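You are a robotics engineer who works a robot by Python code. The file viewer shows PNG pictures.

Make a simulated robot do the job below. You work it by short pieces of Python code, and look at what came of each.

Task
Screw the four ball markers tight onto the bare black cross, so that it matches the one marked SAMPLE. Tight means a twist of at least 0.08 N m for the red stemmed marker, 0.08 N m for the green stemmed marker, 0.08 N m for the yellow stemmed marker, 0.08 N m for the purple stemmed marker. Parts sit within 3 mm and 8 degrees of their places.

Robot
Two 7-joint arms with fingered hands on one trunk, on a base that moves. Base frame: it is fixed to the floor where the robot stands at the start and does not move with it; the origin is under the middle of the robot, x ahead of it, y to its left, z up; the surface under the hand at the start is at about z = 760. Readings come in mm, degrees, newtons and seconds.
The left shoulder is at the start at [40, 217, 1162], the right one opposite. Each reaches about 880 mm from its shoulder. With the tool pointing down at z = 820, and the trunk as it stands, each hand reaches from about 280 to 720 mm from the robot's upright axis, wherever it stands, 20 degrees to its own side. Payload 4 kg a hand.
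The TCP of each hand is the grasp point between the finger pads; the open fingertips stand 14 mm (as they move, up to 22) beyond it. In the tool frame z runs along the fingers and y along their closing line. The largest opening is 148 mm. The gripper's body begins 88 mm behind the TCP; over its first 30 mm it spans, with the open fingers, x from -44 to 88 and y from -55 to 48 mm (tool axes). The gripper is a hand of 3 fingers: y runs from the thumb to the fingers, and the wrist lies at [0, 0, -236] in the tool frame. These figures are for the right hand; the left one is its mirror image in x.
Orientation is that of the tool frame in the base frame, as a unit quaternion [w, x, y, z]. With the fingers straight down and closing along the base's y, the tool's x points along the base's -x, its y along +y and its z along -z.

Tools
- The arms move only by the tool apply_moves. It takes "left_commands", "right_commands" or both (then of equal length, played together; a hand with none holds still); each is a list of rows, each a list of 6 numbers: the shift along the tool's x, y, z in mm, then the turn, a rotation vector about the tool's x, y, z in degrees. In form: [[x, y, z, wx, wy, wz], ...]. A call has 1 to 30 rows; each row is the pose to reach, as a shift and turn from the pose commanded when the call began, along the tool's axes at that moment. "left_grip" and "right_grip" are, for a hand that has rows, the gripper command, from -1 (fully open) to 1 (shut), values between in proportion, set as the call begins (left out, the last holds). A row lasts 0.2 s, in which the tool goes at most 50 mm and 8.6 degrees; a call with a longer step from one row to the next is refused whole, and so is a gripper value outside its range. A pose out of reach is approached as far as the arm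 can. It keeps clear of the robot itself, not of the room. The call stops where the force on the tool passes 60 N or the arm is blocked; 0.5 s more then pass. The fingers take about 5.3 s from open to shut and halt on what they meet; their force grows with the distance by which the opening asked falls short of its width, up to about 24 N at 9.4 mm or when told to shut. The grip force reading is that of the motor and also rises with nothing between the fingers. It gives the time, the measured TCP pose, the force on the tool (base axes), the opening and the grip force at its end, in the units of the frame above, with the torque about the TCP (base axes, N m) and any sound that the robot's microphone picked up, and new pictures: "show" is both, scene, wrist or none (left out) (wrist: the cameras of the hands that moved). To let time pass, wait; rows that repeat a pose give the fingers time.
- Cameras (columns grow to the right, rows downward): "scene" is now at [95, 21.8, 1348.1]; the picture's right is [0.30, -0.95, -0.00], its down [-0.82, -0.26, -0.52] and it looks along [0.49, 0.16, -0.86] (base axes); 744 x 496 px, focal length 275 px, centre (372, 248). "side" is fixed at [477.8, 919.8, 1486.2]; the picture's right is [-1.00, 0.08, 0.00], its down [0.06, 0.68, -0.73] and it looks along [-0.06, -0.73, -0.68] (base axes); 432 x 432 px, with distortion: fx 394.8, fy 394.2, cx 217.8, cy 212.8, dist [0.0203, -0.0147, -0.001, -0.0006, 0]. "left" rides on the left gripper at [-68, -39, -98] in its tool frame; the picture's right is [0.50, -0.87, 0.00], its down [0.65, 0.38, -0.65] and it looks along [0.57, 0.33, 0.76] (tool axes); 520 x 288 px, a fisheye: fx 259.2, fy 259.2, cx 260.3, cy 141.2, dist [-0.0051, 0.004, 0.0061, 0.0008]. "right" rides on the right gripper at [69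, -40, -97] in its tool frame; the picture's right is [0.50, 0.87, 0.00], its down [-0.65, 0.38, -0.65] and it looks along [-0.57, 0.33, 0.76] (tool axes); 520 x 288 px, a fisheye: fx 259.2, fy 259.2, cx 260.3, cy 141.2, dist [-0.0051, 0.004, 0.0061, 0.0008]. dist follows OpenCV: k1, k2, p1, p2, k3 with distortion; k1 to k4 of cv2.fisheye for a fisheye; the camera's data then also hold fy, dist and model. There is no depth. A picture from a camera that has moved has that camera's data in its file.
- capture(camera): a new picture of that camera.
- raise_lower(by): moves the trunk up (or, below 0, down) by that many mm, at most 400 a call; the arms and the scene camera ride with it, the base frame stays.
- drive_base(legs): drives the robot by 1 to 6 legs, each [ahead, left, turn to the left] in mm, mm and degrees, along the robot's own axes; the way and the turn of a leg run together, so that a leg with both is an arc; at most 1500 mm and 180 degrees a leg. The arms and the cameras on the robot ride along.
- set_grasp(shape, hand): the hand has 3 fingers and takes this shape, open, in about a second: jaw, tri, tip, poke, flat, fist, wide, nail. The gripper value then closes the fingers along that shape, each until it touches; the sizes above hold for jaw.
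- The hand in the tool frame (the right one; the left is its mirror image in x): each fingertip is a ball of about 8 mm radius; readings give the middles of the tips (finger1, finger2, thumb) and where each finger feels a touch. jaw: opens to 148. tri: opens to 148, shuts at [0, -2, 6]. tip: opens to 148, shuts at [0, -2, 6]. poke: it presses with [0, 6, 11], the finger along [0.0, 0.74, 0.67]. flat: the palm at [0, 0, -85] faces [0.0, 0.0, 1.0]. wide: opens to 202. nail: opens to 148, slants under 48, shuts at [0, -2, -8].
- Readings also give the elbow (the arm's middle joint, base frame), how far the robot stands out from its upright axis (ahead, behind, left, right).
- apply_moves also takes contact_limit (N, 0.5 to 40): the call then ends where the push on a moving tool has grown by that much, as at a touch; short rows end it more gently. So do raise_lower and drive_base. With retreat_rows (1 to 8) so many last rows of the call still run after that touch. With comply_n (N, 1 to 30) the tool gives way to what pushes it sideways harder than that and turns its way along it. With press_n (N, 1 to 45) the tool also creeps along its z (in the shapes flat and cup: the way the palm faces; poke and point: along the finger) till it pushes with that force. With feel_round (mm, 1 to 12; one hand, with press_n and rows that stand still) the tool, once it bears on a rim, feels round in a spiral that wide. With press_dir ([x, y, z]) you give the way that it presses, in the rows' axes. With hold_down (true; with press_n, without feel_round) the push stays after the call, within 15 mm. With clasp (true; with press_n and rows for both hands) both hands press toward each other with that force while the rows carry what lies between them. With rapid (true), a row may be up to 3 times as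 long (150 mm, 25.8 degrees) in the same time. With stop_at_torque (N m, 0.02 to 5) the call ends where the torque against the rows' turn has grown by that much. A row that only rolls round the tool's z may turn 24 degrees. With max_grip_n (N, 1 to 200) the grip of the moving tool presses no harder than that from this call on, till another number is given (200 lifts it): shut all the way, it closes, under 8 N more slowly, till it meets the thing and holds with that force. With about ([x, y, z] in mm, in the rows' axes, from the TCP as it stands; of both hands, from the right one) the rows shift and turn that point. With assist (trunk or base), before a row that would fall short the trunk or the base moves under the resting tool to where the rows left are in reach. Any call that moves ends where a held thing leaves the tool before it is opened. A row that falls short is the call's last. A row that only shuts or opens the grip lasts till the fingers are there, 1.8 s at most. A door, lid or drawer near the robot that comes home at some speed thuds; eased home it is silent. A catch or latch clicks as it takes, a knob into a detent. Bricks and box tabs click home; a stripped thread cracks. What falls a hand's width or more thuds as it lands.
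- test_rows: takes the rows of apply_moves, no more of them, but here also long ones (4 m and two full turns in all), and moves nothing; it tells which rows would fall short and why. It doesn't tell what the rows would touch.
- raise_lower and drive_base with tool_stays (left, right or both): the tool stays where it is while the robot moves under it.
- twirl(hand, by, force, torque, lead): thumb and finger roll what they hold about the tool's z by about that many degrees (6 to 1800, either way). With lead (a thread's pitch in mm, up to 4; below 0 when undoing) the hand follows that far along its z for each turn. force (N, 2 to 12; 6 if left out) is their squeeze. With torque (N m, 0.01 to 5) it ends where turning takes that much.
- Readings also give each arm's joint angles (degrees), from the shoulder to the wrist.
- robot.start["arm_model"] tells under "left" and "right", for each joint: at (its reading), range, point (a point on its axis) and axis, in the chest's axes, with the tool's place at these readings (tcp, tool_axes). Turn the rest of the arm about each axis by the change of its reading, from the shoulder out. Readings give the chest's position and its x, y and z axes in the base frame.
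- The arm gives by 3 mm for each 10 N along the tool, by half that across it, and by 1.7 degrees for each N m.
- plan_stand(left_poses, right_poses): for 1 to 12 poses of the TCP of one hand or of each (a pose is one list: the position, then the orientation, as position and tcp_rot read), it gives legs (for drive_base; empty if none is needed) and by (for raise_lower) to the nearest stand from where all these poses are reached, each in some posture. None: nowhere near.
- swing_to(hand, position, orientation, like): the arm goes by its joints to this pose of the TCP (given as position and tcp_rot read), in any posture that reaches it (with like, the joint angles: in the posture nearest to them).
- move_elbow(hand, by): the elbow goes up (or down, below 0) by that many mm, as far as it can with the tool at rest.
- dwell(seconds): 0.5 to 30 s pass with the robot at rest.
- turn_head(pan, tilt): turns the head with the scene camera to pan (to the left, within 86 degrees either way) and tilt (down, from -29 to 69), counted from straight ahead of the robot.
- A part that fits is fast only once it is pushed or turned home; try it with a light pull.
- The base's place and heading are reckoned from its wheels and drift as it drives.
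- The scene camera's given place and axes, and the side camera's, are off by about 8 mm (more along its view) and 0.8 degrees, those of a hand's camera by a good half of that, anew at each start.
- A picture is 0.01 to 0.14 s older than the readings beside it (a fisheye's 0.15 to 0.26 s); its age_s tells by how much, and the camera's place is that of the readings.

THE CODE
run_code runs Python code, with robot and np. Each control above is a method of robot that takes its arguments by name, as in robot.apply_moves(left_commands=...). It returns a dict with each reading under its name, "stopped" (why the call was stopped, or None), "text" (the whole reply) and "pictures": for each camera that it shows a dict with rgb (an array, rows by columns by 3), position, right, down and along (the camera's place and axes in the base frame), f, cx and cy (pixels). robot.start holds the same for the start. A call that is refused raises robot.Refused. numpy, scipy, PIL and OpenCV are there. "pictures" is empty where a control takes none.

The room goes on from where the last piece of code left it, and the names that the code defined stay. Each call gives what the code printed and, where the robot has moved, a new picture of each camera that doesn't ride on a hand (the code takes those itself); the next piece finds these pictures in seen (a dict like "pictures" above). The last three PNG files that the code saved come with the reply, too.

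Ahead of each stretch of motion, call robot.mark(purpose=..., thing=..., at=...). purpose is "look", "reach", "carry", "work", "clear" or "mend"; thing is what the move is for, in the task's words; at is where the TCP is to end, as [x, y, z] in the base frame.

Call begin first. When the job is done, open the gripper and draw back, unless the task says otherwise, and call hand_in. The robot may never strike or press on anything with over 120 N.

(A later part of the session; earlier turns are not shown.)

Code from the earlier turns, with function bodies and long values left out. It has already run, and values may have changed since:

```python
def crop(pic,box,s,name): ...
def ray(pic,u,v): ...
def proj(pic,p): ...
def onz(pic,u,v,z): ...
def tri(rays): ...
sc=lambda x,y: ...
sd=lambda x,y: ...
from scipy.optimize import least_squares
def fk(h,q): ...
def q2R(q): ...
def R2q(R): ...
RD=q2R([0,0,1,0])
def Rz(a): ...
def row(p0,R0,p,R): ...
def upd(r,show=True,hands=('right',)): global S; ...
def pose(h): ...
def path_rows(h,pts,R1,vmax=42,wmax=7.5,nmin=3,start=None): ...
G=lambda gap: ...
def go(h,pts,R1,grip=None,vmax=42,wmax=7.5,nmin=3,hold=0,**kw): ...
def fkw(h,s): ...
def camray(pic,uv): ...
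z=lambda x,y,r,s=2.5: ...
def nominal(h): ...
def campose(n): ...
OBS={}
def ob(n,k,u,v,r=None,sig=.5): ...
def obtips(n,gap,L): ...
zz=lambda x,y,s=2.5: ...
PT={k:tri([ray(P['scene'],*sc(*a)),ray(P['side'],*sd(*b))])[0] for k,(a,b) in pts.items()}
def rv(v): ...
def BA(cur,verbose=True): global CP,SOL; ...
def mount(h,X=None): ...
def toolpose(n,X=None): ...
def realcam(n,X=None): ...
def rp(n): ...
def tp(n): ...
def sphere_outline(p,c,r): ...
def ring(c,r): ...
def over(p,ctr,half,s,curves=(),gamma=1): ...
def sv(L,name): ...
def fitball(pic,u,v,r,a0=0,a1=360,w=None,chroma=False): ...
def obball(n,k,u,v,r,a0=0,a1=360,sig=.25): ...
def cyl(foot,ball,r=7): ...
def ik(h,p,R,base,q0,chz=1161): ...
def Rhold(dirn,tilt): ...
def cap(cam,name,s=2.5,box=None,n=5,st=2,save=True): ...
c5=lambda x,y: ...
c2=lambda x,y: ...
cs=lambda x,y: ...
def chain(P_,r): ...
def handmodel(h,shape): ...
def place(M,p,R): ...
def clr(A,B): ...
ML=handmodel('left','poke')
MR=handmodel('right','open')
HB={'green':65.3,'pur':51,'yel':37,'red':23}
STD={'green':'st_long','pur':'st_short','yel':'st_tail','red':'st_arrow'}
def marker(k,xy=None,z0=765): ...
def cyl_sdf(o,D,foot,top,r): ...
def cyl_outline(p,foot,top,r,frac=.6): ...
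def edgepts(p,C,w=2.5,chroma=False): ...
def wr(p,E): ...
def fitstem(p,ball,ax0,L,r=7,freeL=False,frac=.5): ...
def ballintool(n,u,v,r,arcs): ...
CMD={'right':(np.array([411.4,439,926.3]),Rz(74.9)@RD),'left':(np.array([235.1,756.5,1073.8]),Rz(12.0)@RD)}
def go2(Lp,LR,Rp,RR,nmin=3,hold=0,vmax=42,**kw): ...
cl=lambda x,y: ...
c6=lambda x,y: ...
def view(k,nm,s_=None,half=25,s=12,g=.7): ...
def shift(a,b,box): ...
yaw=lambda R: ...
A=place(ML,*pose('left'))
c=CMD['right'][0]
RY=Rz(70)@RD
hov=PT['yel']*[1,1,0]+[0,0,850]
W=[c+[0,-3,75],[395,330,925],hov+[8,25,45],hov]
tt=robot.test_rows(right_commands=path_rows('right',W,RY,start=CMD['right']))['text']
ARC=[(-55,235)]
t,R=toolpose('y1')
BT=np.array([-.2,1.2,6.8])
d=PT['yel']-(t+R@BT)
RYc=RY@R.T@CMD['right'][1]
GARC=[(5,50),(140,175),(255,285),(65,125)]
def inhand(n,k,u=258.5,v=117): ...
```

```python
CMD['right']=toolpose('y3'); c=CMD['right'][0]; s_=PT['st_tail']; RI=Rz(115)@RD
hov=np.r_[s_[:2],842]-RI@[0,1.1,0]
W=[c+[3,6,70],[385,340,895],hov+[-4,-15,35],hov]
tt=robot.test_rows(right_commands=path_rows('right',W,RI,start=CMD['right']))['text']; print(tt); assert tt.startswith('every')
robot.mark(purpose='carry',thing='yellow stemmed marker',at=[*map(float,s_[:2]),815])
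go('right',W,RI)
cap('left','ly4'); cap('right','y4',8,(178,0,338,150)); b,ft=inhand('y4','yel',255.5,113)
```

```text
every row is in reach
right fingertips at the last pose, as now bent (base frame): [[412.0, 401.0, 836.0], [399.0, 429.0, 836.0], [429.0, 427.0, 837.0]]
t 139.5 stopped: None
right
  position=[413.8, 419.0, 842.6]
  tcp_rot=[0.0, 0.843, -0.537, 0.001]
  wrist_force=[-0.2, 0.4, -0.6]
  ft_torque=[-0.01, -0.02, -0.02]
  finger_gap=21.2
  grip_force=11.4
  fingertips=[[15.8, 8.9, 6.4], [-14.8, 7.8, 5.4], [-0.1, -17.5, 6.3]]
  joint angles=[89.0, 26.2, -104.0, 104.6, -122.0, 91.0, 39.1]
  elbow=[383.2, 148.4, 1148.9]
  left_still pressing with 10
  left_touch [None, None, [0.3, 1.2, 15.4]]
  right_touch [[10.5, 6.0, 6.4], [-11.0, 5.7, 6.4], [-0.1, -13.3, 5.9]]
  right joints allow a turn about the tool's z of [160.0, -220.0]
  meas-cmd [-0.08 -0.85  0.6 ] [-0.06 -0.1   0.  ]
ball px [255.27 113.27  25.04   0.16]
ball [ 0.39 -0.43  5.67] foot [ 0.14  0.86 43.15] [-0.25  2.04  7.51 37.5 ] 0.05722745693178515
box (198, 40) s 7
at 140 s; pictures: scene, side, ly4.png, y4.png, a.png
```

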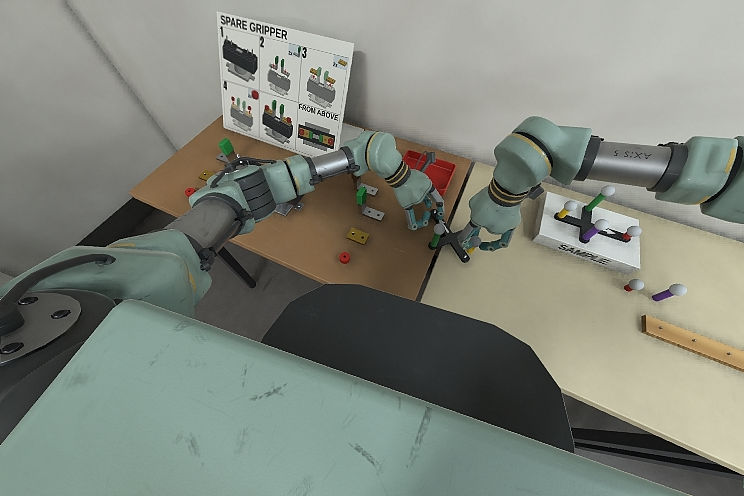

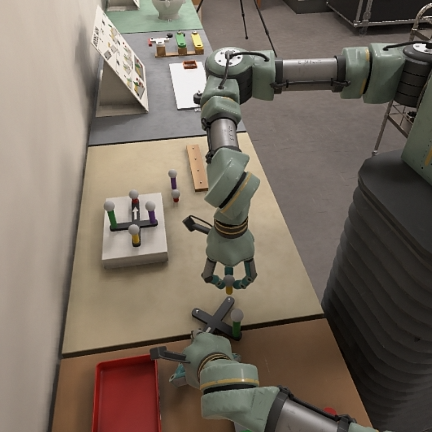

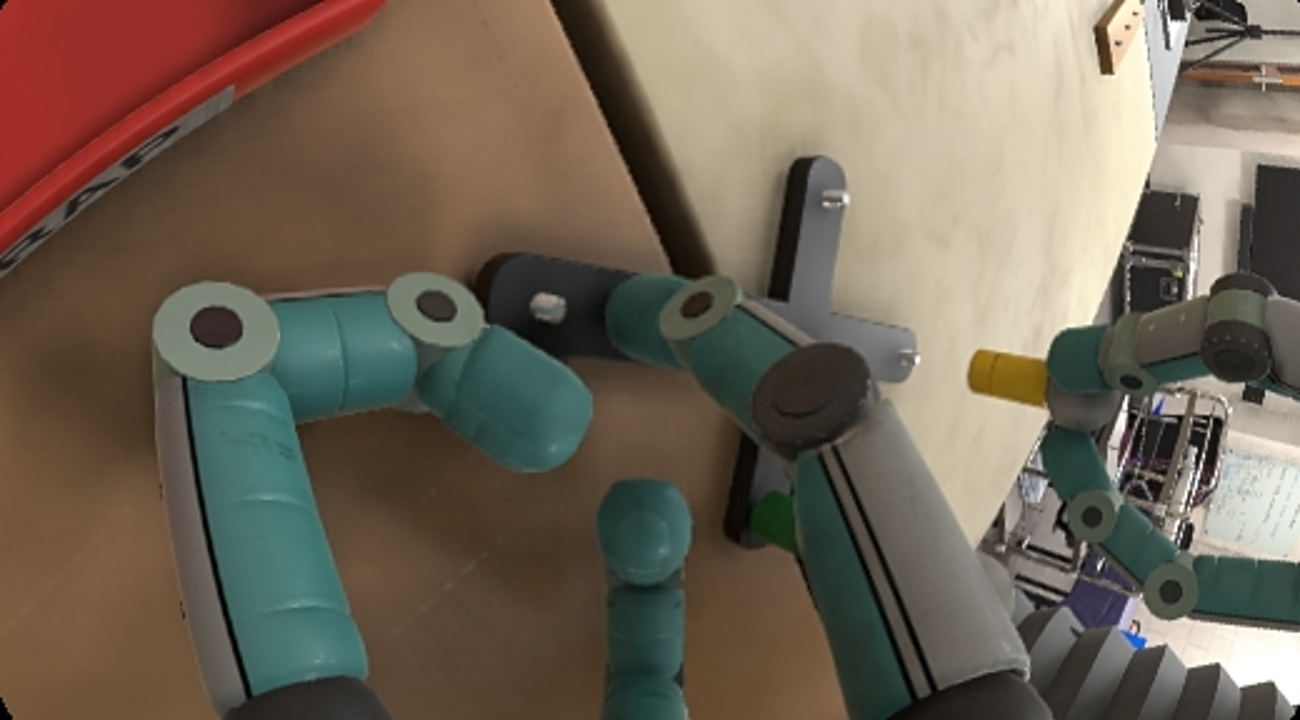

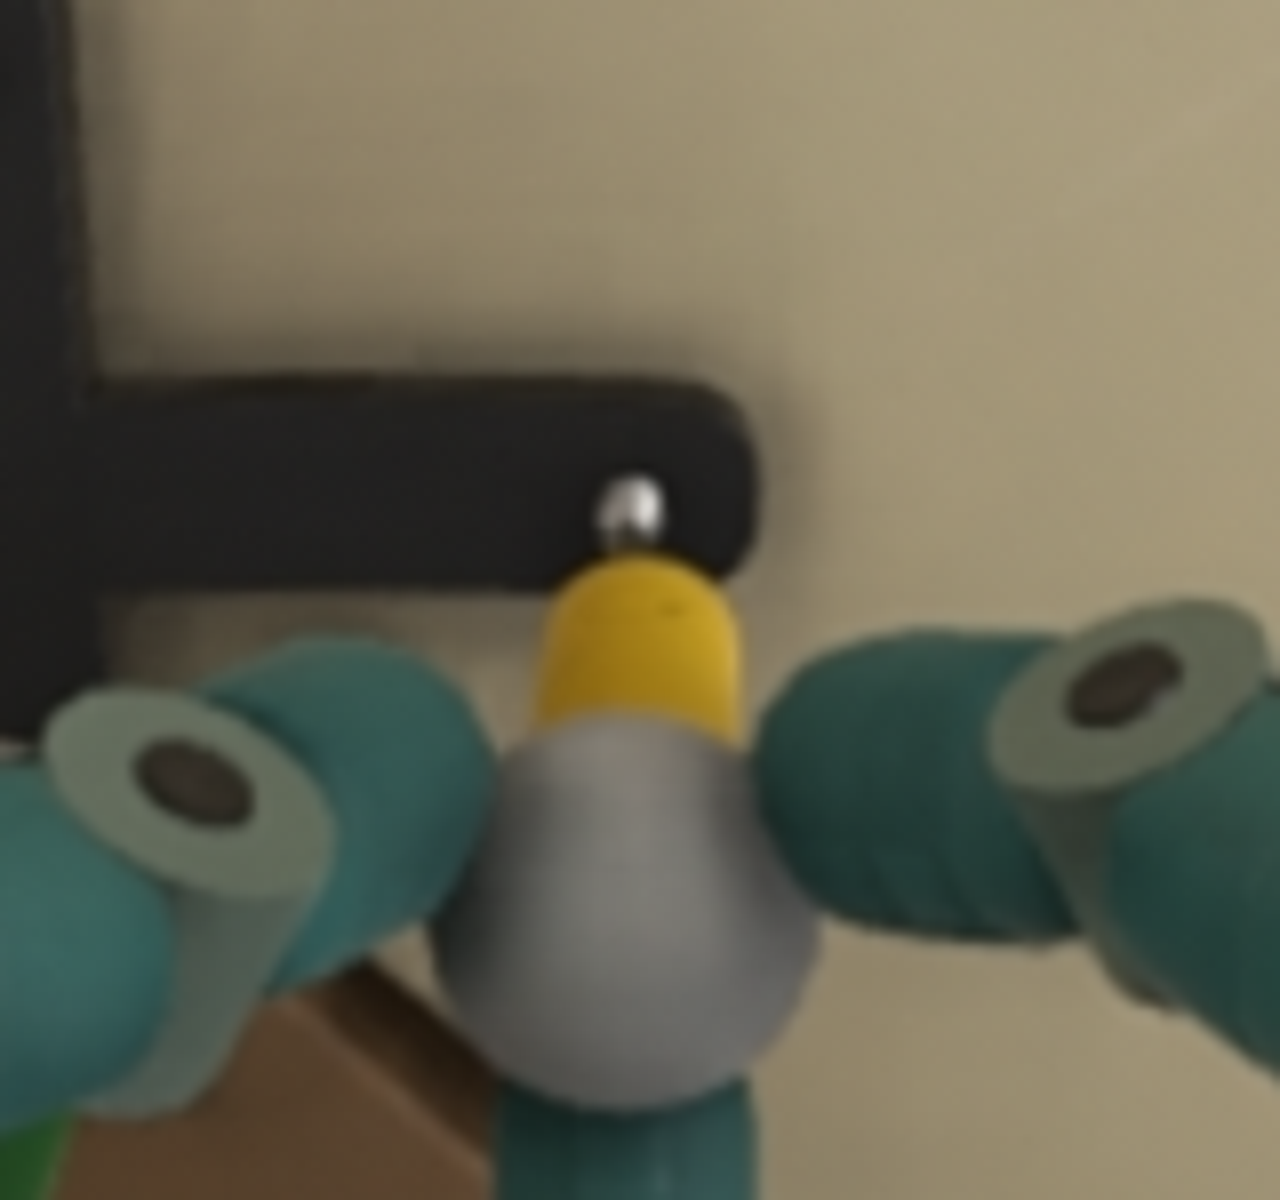

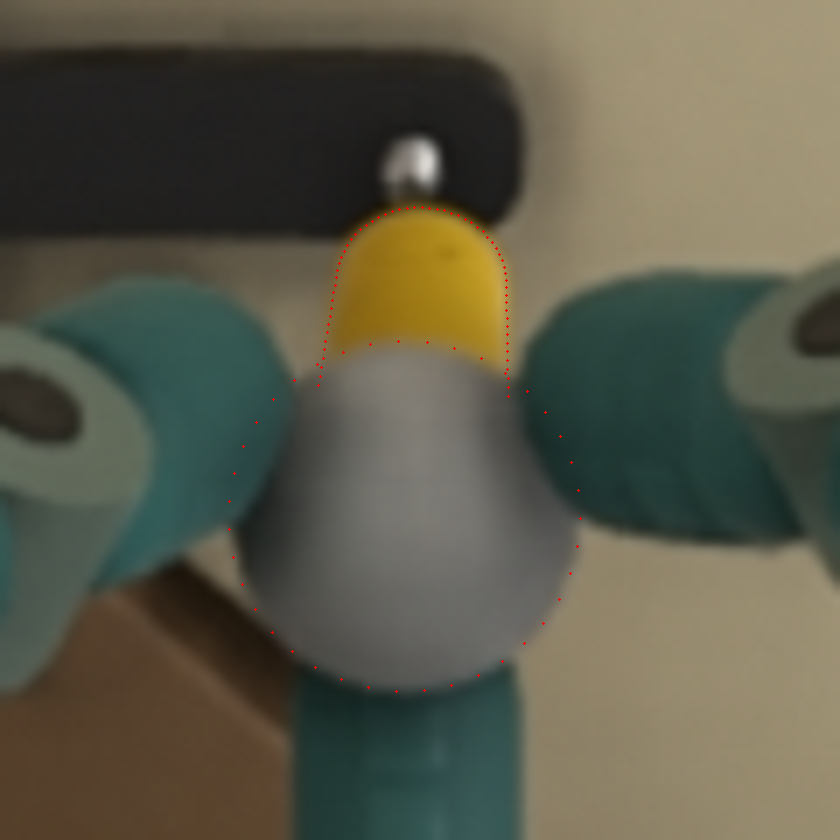

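```python
def align(rn,ln,uvr,uvl,b,ft,k):
    pr,pl=rp(rn),rp(ln); t,R=toolpose(rn)
    s1=onz(pr,*uvr,770.6); s2,e=tri([ray(pr,*uvr),ray(pl,*uvl)]); Fw=t+R@ft; Bw=t+R@b
    x=np.zeros(2); A_=np.array([pl['right'],pl['down']])
    for w in (3.5,2):
        E,W=edgepts(pl,cyl_outline(pl,Fw+x@A_,Bw+x@A_,7.3,.4),w); D=wr(pl,E)
        x=least_squares(lambda x:W*cyl_sdf(pl['position'],D,Fw+x@A_,Bw+x@A_,7.3),x,loss='soft_l1',f_scale=.2).x
    F2,e2=tri([ray(pr,*proj(pr,Fw)),ray(pl,*proj(pl,Fw+x@A_))])
    print('stud',s1,s2,e,'foot',Fw,F2,e2,x); print('one cam',s1-Fw,'two cams',s2-F2); return s1-Fw,s2-F2,s2
d1,d2,sy=align('y4','ly4',(178+630/8-.5,516/8-.5),zz(909,359),b,ft,'yel')
assert np.linalg.norm((d1-d2)[:2])<1.5
d=(d1+2*d2)/3+[0,0,2.8+1.0]
go('right',[CMD['right'][0]+d*[1,1,.5],CMD['right'][0]+d],CMD['right'][1],vmax=10,nmin=4)
view('yel','y5',sy,20,15)
```

```text
stud [412.24 420.42 770.6 ] [411.84 420.65 770.38] [0.3, 0.3] foot [412.74 418.56 799.25] [411.86 419.21 797.08] [0.0, 0.0] [-2.49  0.61]
one cam [ -0.5    1.86 -28.65] two cams [ -0.02   1.44 -26.7 ]
t 140.8 stopped: None
right
  position=[412.3, 420.4, 818.6]
  tcp_rot=[0.0, 0.843, -0.538, 0.001]
  wrist_force=[-0.2, 0.1, -0.2]
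  ft_torque=[0.0, 0.03, -0.02]
  finger_gap=21.2
  grip_force=11.5
  fingertips=[[15.8, 8.9, 6.4], [-14.8, 7.8, 5.4], [-0.1, -17.5, 6.3]]
  joint angles=[86.4, 25.6, -104.8, 103.2, -123.7, 89.2, 39.8]
  elbow=[384.1, 150.8, 1130.7]
  left_still pressing with 10
  left_touch [None, None, [-0.1, 0.3, 15.2]]
  right_touch [[10.1, 6.1, 5.6], [-10.8, 5.7, 5.3], [0.2, -13.3, 6.6]]
  right joints allow a turn about the tool's z of [160.0, -220.0]
  meas-cmd [-1.41 -1.04  0.15] [-0.06 -0.1  -0.09]
tool [412.36 420.6  818.79] fk [ 467.48    5.39 -340.1 ]
box (346, 124) s 15
box (183, 25) s 4
at 141 s; pictures: scene, side, y5.png
```

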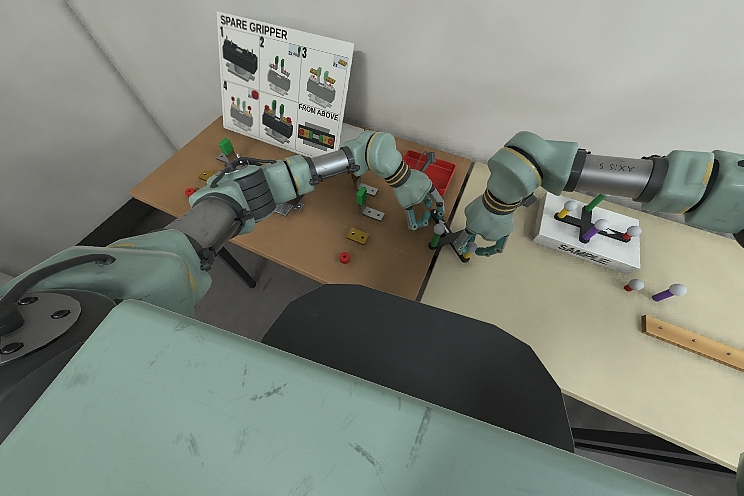

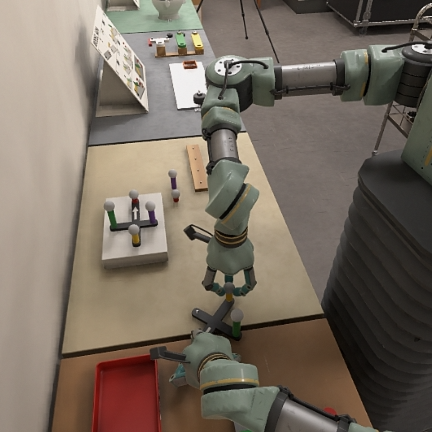

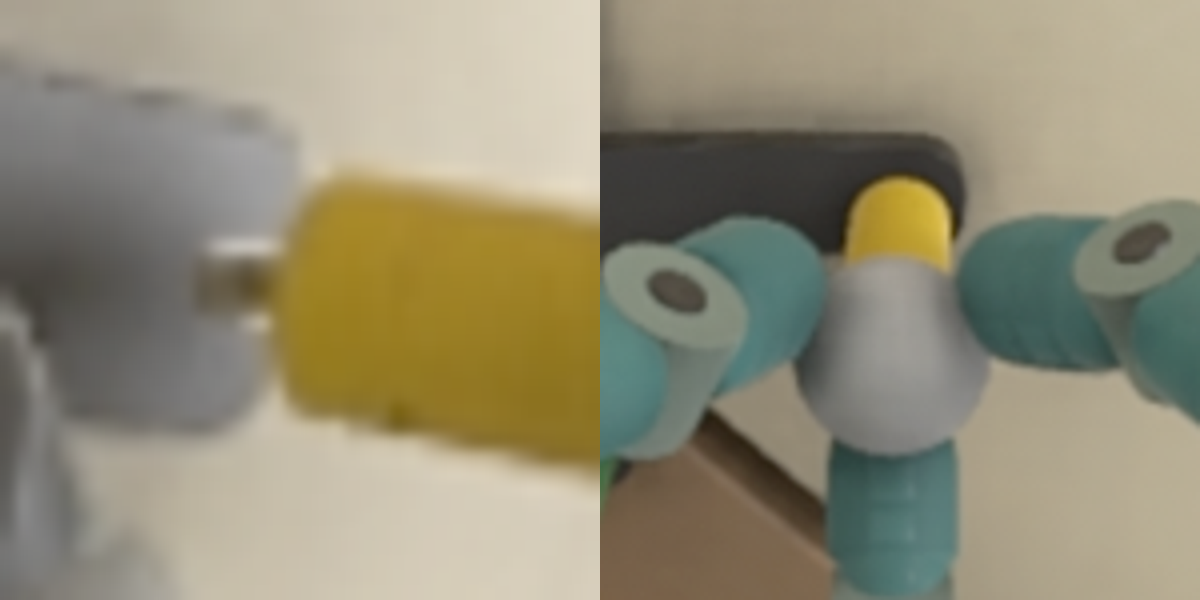

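```python
robot.mark(purpose='work',thing='yellow stemmed marker',at=[412.3,420.5,812])
r=upd(robot.apply_moves(right_commands=[[0,0,dz,0,0,0] for dz in (1,2,2.8,3.5,4.1,4.7,5.2)],contact_limit=3.5))
view('yel','y6',sy,20,15)
```

```text
t 142.5 stopped: None
right
  position=[412.2, 420.4, 815.1]
  tcp_rot=[-0.001, 0.843, -0.537, 0.002]
  wrist_force=[-0.6, -0.9, 3.3]
  ft_torque=[0.03, 0.0, 0.04]
  finger_gap=21.0
  grip_force=11.7
  fingertips=[[15.8, 8.9, 6.4], [-14.8, 8.4, 6.0], [-0.1, -17.5, 6.3]]
  joint angles=[86.0, 25.5, -105.0, 103.0, -124.0, 88.9, 39.9]
  elbow=[380.9, 152.0, 1130.6]
  left_still pressing with 10
  left_touch [None, None, [0.1, 1.1, 15.3]]
  right_touch [[11.5, 5.8, 5.9], [-10.9, 5.2, 5.9], [0.5, -12.2, 5.0]]
  right joints allow a turn about the tool's z of [160.0, -220.0]
tool [412.39 420.18 815.5 ] fk [ 467.33    5.29 -344.05]
box (346, 124) s 15
box (183, 25) s 4
at 143 s; pictures: scene, side, y6.png
```

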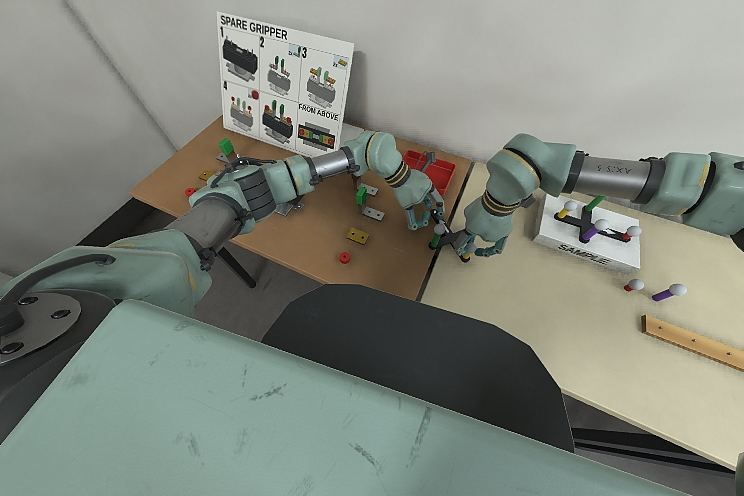

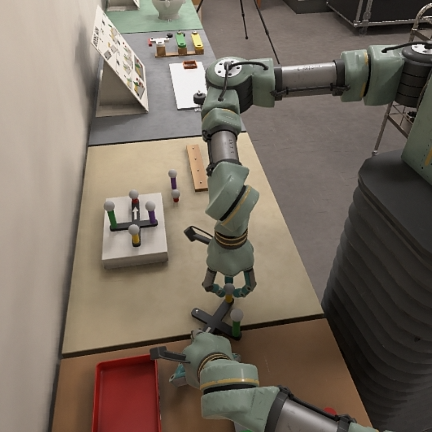

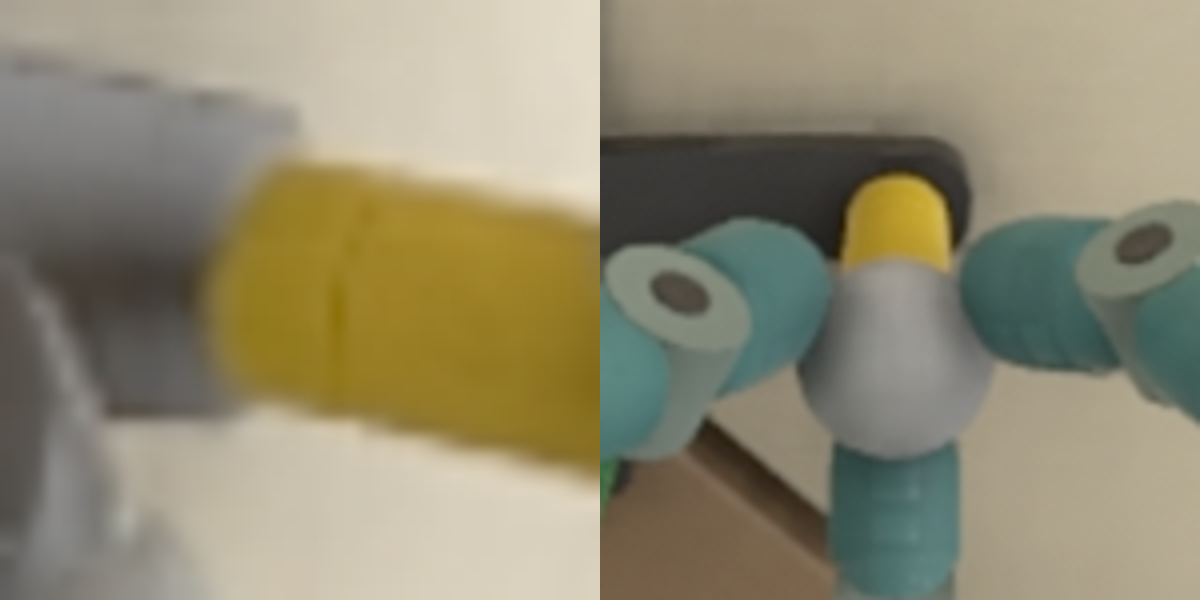

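```python
r=upd(robot.twirl(hand='right',by=720,force=8,torque=0.13,lead=0.8))
view('yel','y7',sy,20,15); print(ballintool('ry7',256.5,116,25,[(-60,50),(130,240),(250,290),(65,125)]))
```

```text
t 182.9 stopped: None
right
  position=[413.1, 419.5, 812.7]
  tcp_rot=[0.003, 0.844, -0.536, -0.003]
  wrist_force=[0.5, 0.5, 1.7]
  ft_torque=[0.02, -0.01, 0.02]
  finger_gap=29.3
  grip_force=0.1
  fingertips=[[20.1, 10.6, 6.3], [-20.3, 12.3, 5.6], [-0.1, -23.5, 5.1]]
  joint angles=[84.5, 25.8, -103.2, 102.5, -125.1, 90.7, 38.4]
  elbow=[383.4, 150.3, 1120.5]
  left_mean force [-0.2, 0.16, 10.19]
  left_still pressing with 10
  left_touch [None, None, [0.5, 1.3, 14.9]]
  right_mean force [0.31, 0.15, -0.68]
  fingers rolled 720.0
  strokes 6
tool [413.26 419.25 812.35] fk [ 467.05    4.53 -346.31]
box (346, 124) s 15
box (183, 25) s 4
ball px [255.1  116.62  24.95   0.15]
[-1.09  0.31  5.11]
at 183 s; pictures: scene, side, y7.png
```

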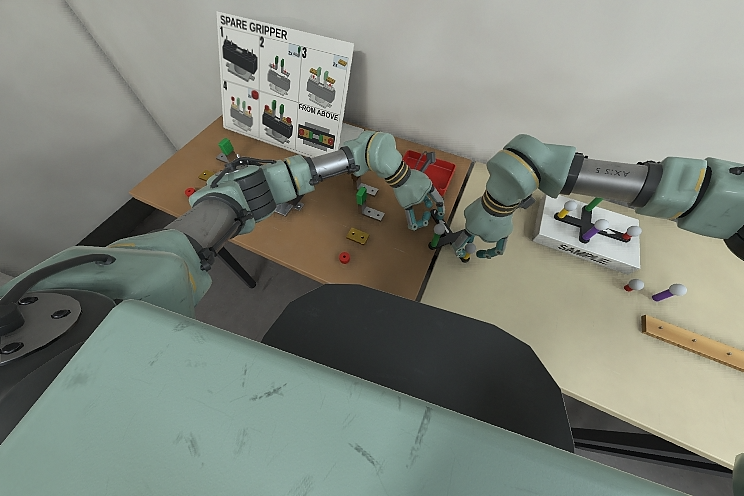

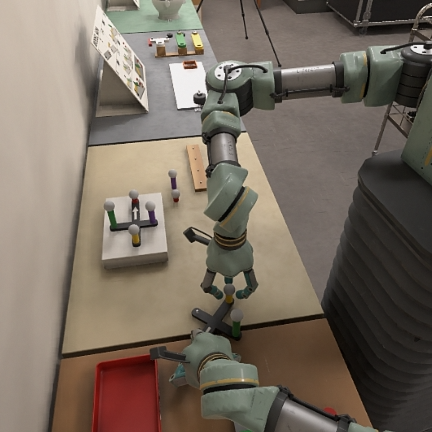

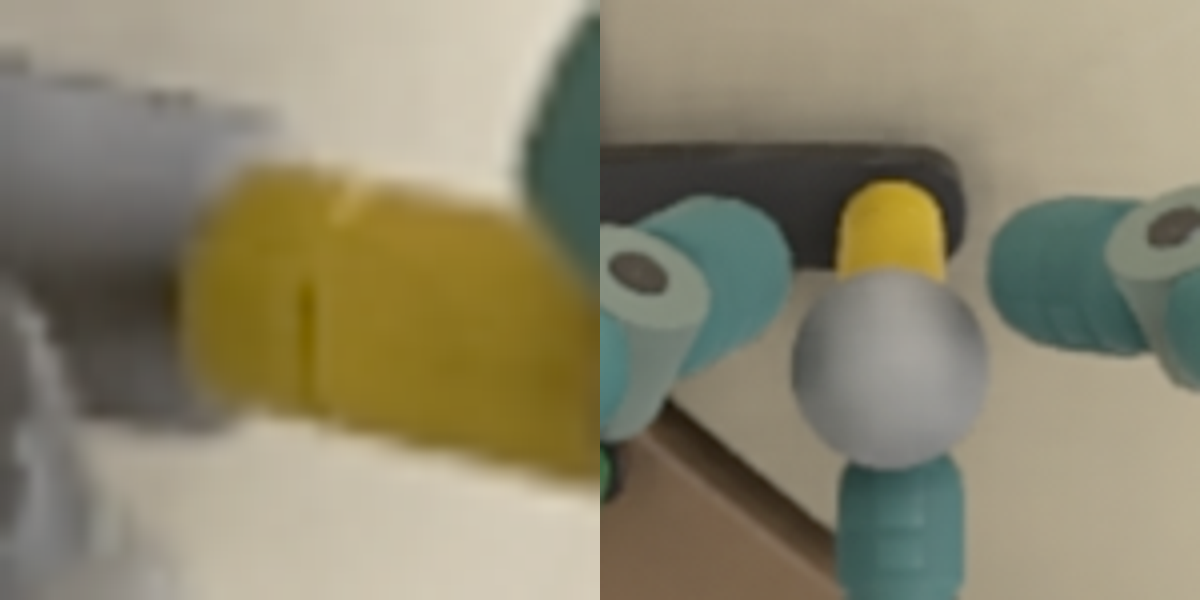

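```python
r=upd(robot.twirl(hand='right',by=900,force=8,torque=0.13,lead=0.6))
view('yel','y8',sy,20,15); print(ballintool('ry8',256.5,117,25,[(-60,50),(130,240),(250,290),(65,125)]),yaw(pose('right')[1]))
```

```text
t 239.2 stopped: the twist at the wrist rose to the torque asked for
right
  position=[412.1, 421.2, 802.0]
  tcp_rot=[0.002, 0.865, -0.502, 0.001]
  wrist_force=[0.2, -0.5, -0.2]
  ft_torque=[0.0, -0.01, 0.01]
  finger_gap=28.8
  grip_force=0.1
  fingertips=[[20.1, 10.6, 6.3], [-20.3, 12.3, 5.6], [0.1, -21.9, 5.6]]
  joint angles=[83.8, 25.3, -104.1, 102.0, -125.9, 89.5, 34.5]
  elbow=[379.8, 155.8, 1119.3]
  left_mean force [0.76, -1.08, 9.52]
  left_still pressing with 10
  left_touch [None, None, [-1.0, 1.6, 15.2]]
  right_mean force [-0.31, 0.17, -1.67]
  fingers rolled 767.0
  strokes 8
tool [412.43 420.68 802.4 ] fk [ 467.22    5.76 -356.39]
box (346, 124) s 15
box (183, 25) s 4
ball px [256.4  124.58  26.52   0.18]
[ 0.51  0.24 -3.36] [ -0.14   0.28 119.74]
at 239 s; pictures: scene, side, y8.png
```

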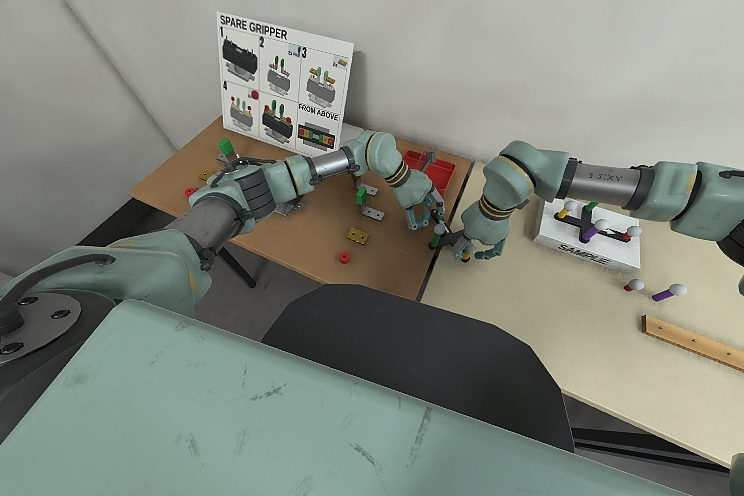

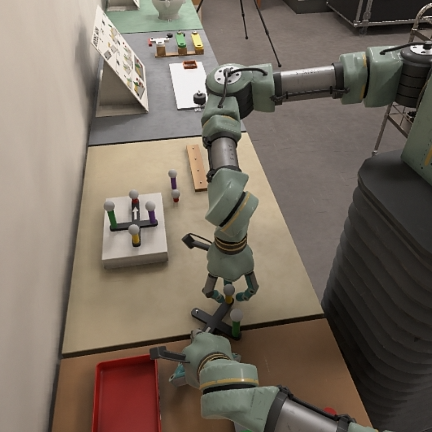

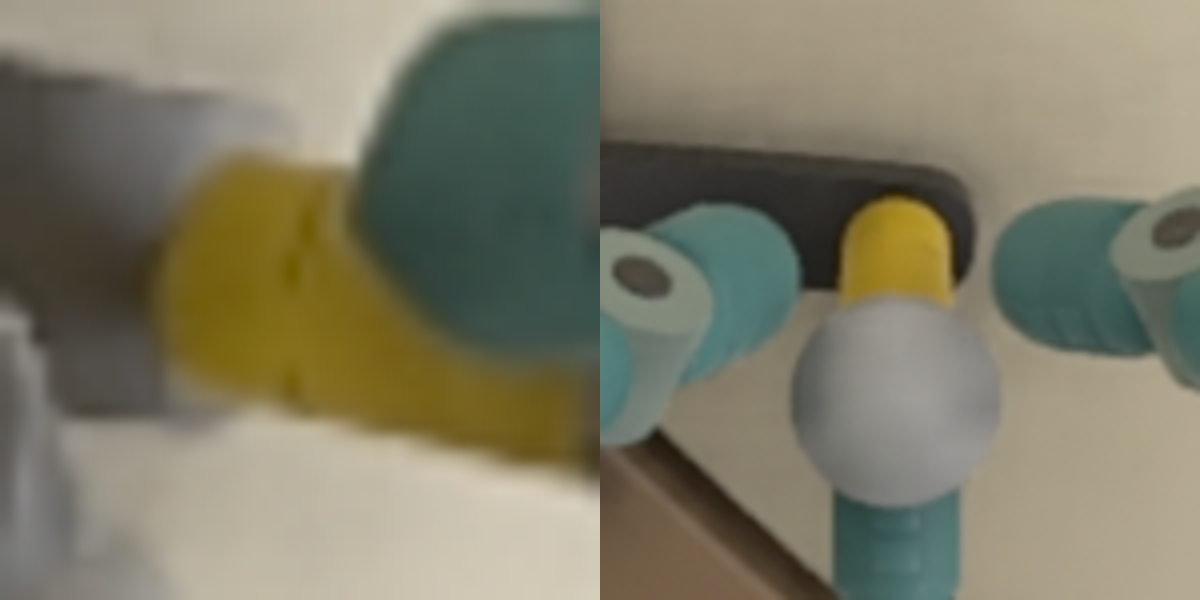

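```python
CMD['right']=toolpose('ry8'); c=CMD['right'][0]
RY=Rz(75)@RD; hov=PT['pur']*[1,1,0]+[0,0,862]
W=[c+[0,0,95],[450,300,925],hov+[-8,25,45],hov]
rows=path_rows('right',W,RY,start=CMD['right']); print(np.array(rows[:4]))
tt=robot.test_rows(right_commands=rows)['text']; print(tt); assert tt.startswith('every')
robot.mark(purpose='clear',thing='yellow stemmed marker',at=c.tolist())
upd(robot.apply_moves(right_commands=[[0]*6],right_grip=G(39)),False)
robot.mark(purpose='reach',thing='purple stemmed marker',at=(PT['pur']+[0,0,6]).tolist())
go('right',W,RY)
cap('right','p1')
```

```text
[[  0.02   0.01  -6.01  -0.    -0.     0.52]
 [  0.09   0.04 -24.02  -0.    -0.01   2.06]
 [  1.56   0.38 -53.97  -0.    -0.02   4.64]
 [ 18.81   4.22 -89.53  -0.    -0.04   8.14]]
every row is in reach
right fingertips at the last pose, as now bent (base frame): [[512.0, -2.0, 856.0], [521.0, 37.0, 856.0], [549.0, 9.0, 856.0]]
t 244.5 stopped: None
right
  position=[528.9, 15.6, 862.4]
  tcp_rot=[0.001, -0.61, 0.792, 0.001]
  wrist_force=[0.6, -0.1, -0.7]
  ft_torque=[-0.01, -0.03, -0.02]
  finger_gap=37.4
  grip_force=0.0
  fingertips=[[24.3, 14.0, 5.9], [-24.7, 14.3, 6.7], [-0.3, -26.6, 5.4]]
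  joint angles=[90.7, 65.5, -103.0, 77.2, -114.7, 93.0, 10.4]
  elbow=[266.7, -65.1, 1156.8]
  left_still pressing with 10
  left_touch [None, None, [0.5, 1.2, 14.7]]
  right joints allow a turn about the tool's z of [170.0, -180.0]
  meas-cmd [1.75 1.45 0.4 ] [ 0.16 -0.02  0.21]
at 245 s; pictures: scene, side, p1.png
```

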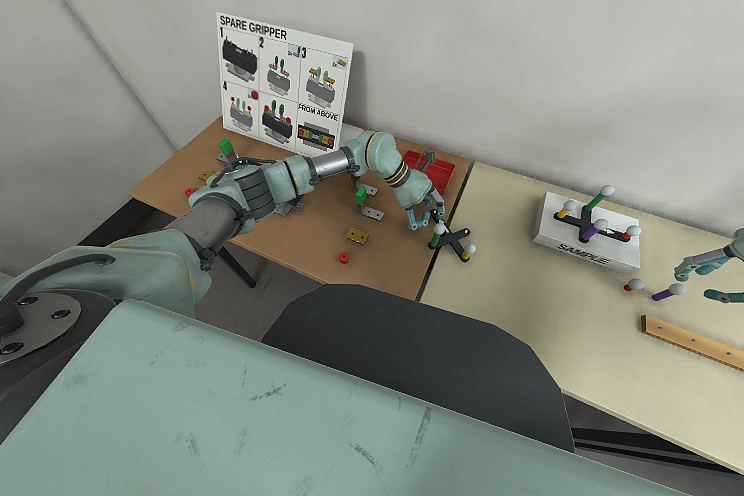

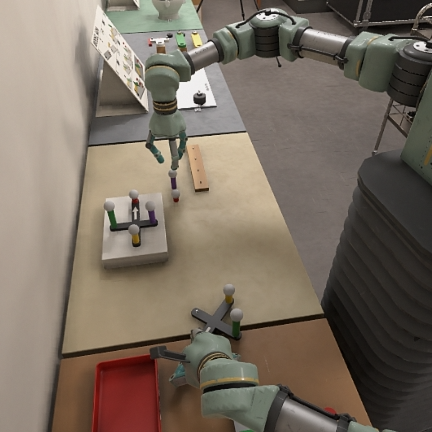

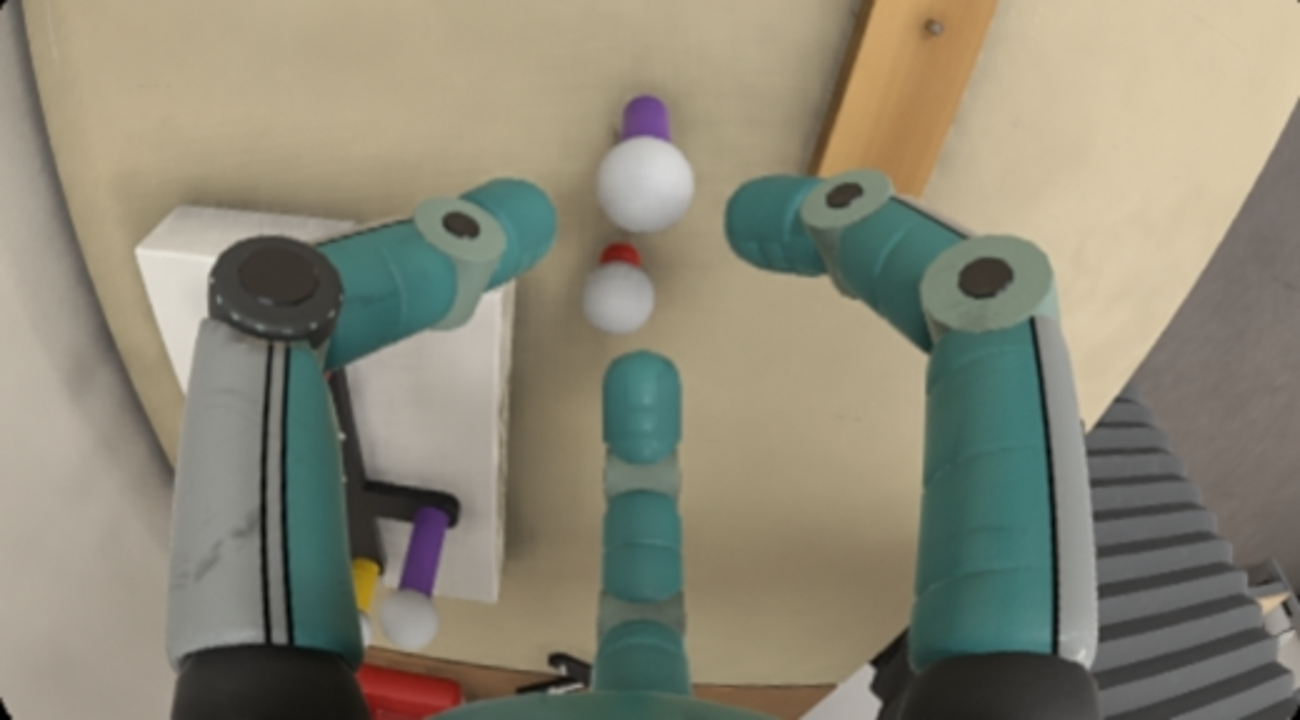

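```python
obball('p1','pur',*z(645,184,48),ARC); obball('p1','red',*z(618,298,36),ARC); ob('p1','Spur',*zz(409,619),sig=.6); ob('p1','h1',*zz(0,0),sig=1); del OBS['p1','h1']
BA(2,False)
t,R=toolpose('p1'); print(PT['pur'],PT['red'],R.T@(PT['pur']-t),ballintool('p1',*z(645,184,48),ARC))
BT=np.array([-.2,.4,7.2])
d=PT['pur']-(t+R@BT); print(d); assert np.linalg.norm(d[:2])<5 and -47<d[2]<-40
go('right',[CMD['right'][0]+d*[1,1,.5],CMD['right'][0]+d],RY@R.T@CMD['right'][1],grip=G(34),vmax=16,nmin=4)
cap('right','p2',5,(176,30,336,190)); b=ballintool('p2',256.5,114,24.7,[(-55,65),(110,235)]); print(b)
if np.linalg.norm(b[:2]-[-.5,.4])<1.3 and 5.5<b[2]<9:
    upd(robot.apply_moves(right_commands=[[0]*6]*2,right_grip=1,max_grip_n=12))
    cap('right','p3',save=False); b,ft=inhand('p3','pur',256.5,114)
```

```text
p1 pur [257.55  73.45  19.22   0.1 ]
p1 red [246.64 118.64  14.6    0.1 ]
cost 37.21859007074898 363
ball px [257.55  73.45  19.22   0.1 ]
[528.35  13.91 812.32] [522.96  70.44 784.48] [ 1.3   0.03 49.84] [ 0.99  0.21 50.59]
[ -0.09  -1.47 -42.64]
t 245.8 stopped: None
right
  position=[528.1, 12.9, 819.2]
  tcp_rot=[-0.001, -0.607, 0.795, -0.001]
  wrist_force=[0.6, -1.6, 0.0]
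  ft_torque=[0.0, 0.03, 0.0]
  finger_gap=34.2
  grip_force=0.0
  fingertips=[[21.9, 13.0, 6.1], [-21.7, 12.6, 6.1], [0.1, -25.0, 6.5]]
  joint angles=[86.2, 64.2, -104.5, 75.4, -112.2, 85.6, 13.3]
  elbow=[268.2, -59.5, 1142.8]
  left_still pressing with 10
  left_touch [None, None, [0.4, 2.0, 14.9]]
  right joints allow a turn about the tool's z of [160.0, -180.0]
  meas-cmd [ 1.05  0.22 -0.16] [-0.06  0.11 -0.04]
ball px [255.75 110.98  24.65   0.07]
[ 0.38 -0.18  7.88]
t 247.1 stopped: None
right
  position=[527.9, 12.4, 819.3]
  tcp_rot=[-0.001, -0.607, 0.795, -0.002]
  wrist_force=[-0.1, -0.3, 0.1]
  ft_torque=[0.0, 0.01, 0.0]
  finger_gap=21.8
  grip_force=11.8
  fingertips=[[15.2, 7.7, 6.5], [-15.3, 7.3, 4.1], [0.0, -18.8, 4.8]]
  joint angles=[86.2, 64.2, -104.5, 75.5, -112.3, 85.6, 13.4]
  elbow=[268.2, -59.5, 1142.8]
  left_mean force [0.55, 0.82, 9.34]
  left_still pressing with 10
  left_touch [None, None, [-0.6, 0.6, 14.6]]
  right_mean force [-0.01, -0.07, 0.24]
  right_touch [[10.1, 5.5, 6.0], [-9.5, 6.0, 5.6], [0.4, -15.1, 5.9]]
  right joints allow a turn about the tool's z of [160.0, -180.0]
ball px [253.09 112.45  25.07   0.17]
ball [ 0.29 -1.61  5.64] foot [ 0.25 -0.27 57.13] [-0.04  2.37  7.02 51.5 ] 0.047225758443024284
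box (198, 40) s 7
at 247 s; pictures: scene, side, p2.png, a.png
```

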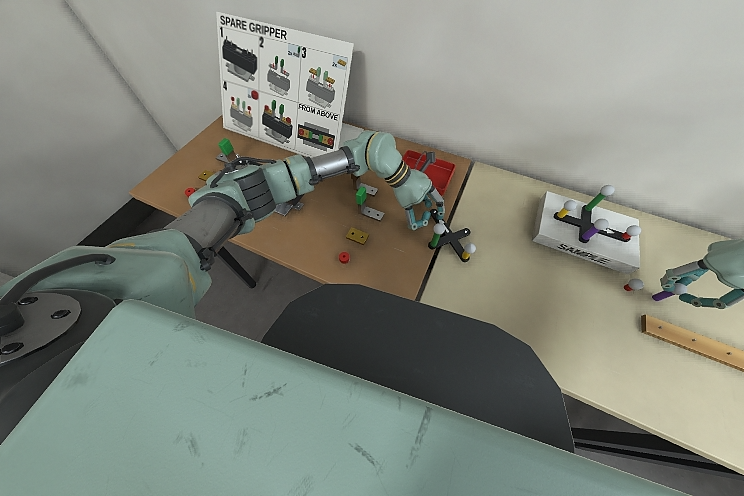

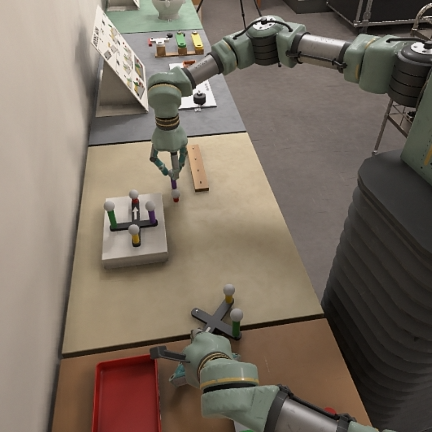

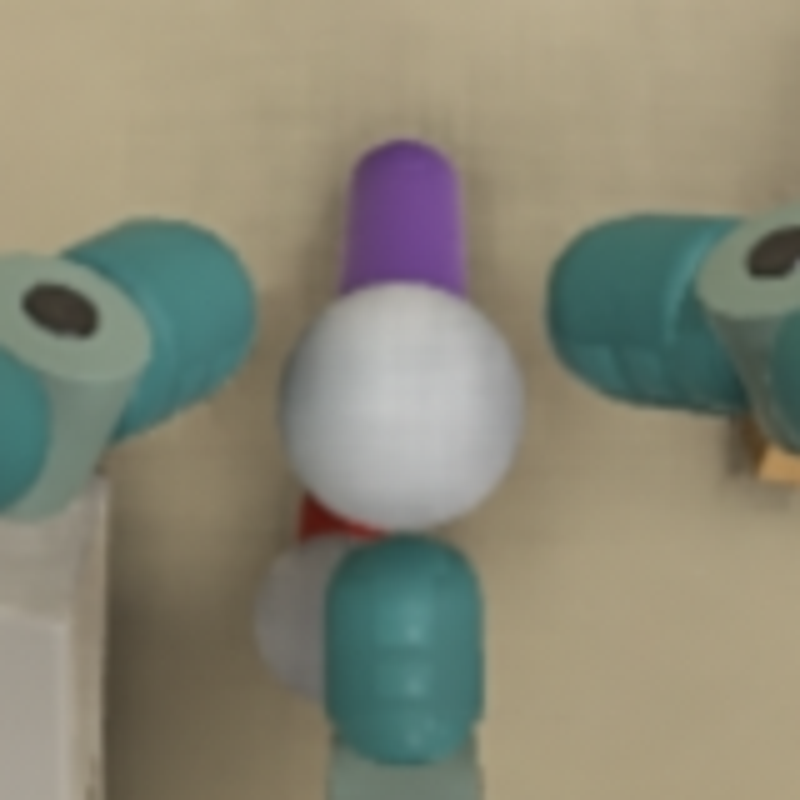

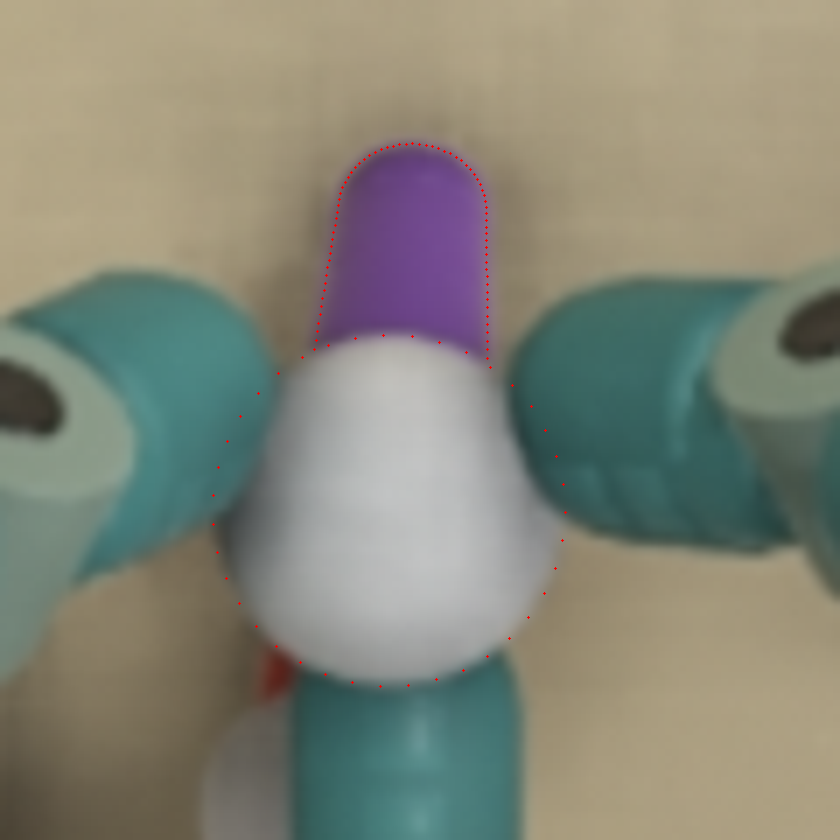

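```python
CMD['right']=toolpose('p3'); c=CMD['right'][0]; s_=PT['st_short']+[-.8,.2,0]; RI=Rz(120)@RD
hov=np.r_[s_[:2],858.5]
W=[c+[0,0,115],[470,250,935],hov+[-2,-20,45],hov]
rows=path_rows('right',W,RI,start=CMD['right']); print(np.array([c+CMD['right'][1]@np.array(r_[:3]) for r_ in rows]).round())
tt=robot.test_rows(right_commands=rows)['text']; print(tt); assert tt.startswith('every')
robot.mark(purpose='carry',thing='purple stemmed marker',at=[*map(float,s_[:2]),829])
go('right',W,RI)
cap('left','lp4',10,(300,45,400,115)); cap('right','p4',8,(198,10,318,150)); b,ft=inhand('p4','pur',253,112.5)
```

```text
[[528.  12. 826.]
 [528.  12. 842.]
 [528.  13. 870.]
 [525.  24. 907.]
 [517.  58. 927.]
 [507.  96. 934.]
 [498. 135. 935.]
 [489. 174. 935.]
 [482. 214. 933.]
 [477. 254. 930.]
 [474. 294. 926.]
 [475. 334. 920.]
 [477. 373. 911.]
 [479. 405. 901.]
 [480. 427. 888.]
 [481. 437. 872.]
 [481. 441. 862.]
 [481. 443. 858.]]
every row is in reach
right fingertips at the last pose, as now bent (base frame): [[481.0, 427.0, 853.0], [466.0, 453.0, 854.0], [497.0, 453.0, 854.0]]
t 251.7 stopped: None
right
  position=[479.3, 443.5, 860.1]
  tcp_rot=[-0.003, 0.867, -0.498, 0.0]
  wrist_force=[-0.7, -0.5, 0.3]
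  ft_torque=[0.0, -0.02, 0.06]
  finger_gap=21.9
  grip_force=12.4
  fingertips=[[15.2, 7.7, 6.5], [-15.3, 7.3, 4.1], [0.0, -18.8, 4.8]]
  joint angles=[89.4, 21.0, -101.0, 86.6, -118.3, 93.6, 19.3]
  elbow=[387.2, 182.1, 1153.4]
  left_still pressing with 10
  left_touch [None, None, [-0.7, 0.5, 15.0]]
  right_touch [[10.5, 5.0, 5.8], [-10.9, 4.6, 6.4], [-0.4, -14.0, 5.8]]
  right joints allow a turn about the tool's z of [180.0, -190.0]
  meas-cmd [-2.17  0.56  1.6 ] [ 0.3  -0.17  0.25]
ball px [253.4  112.67  25.01   0.19]
ball [ 0.12 -1.34  5.87] foot [-0.24 -0.26 57.35] [-0.36  2.11  7.55 51.5 ] 0.06361323248342199
box (198, 40) s 7
at 252 s; pictures: scene, side, lp4.png, p4.png, a.png
```

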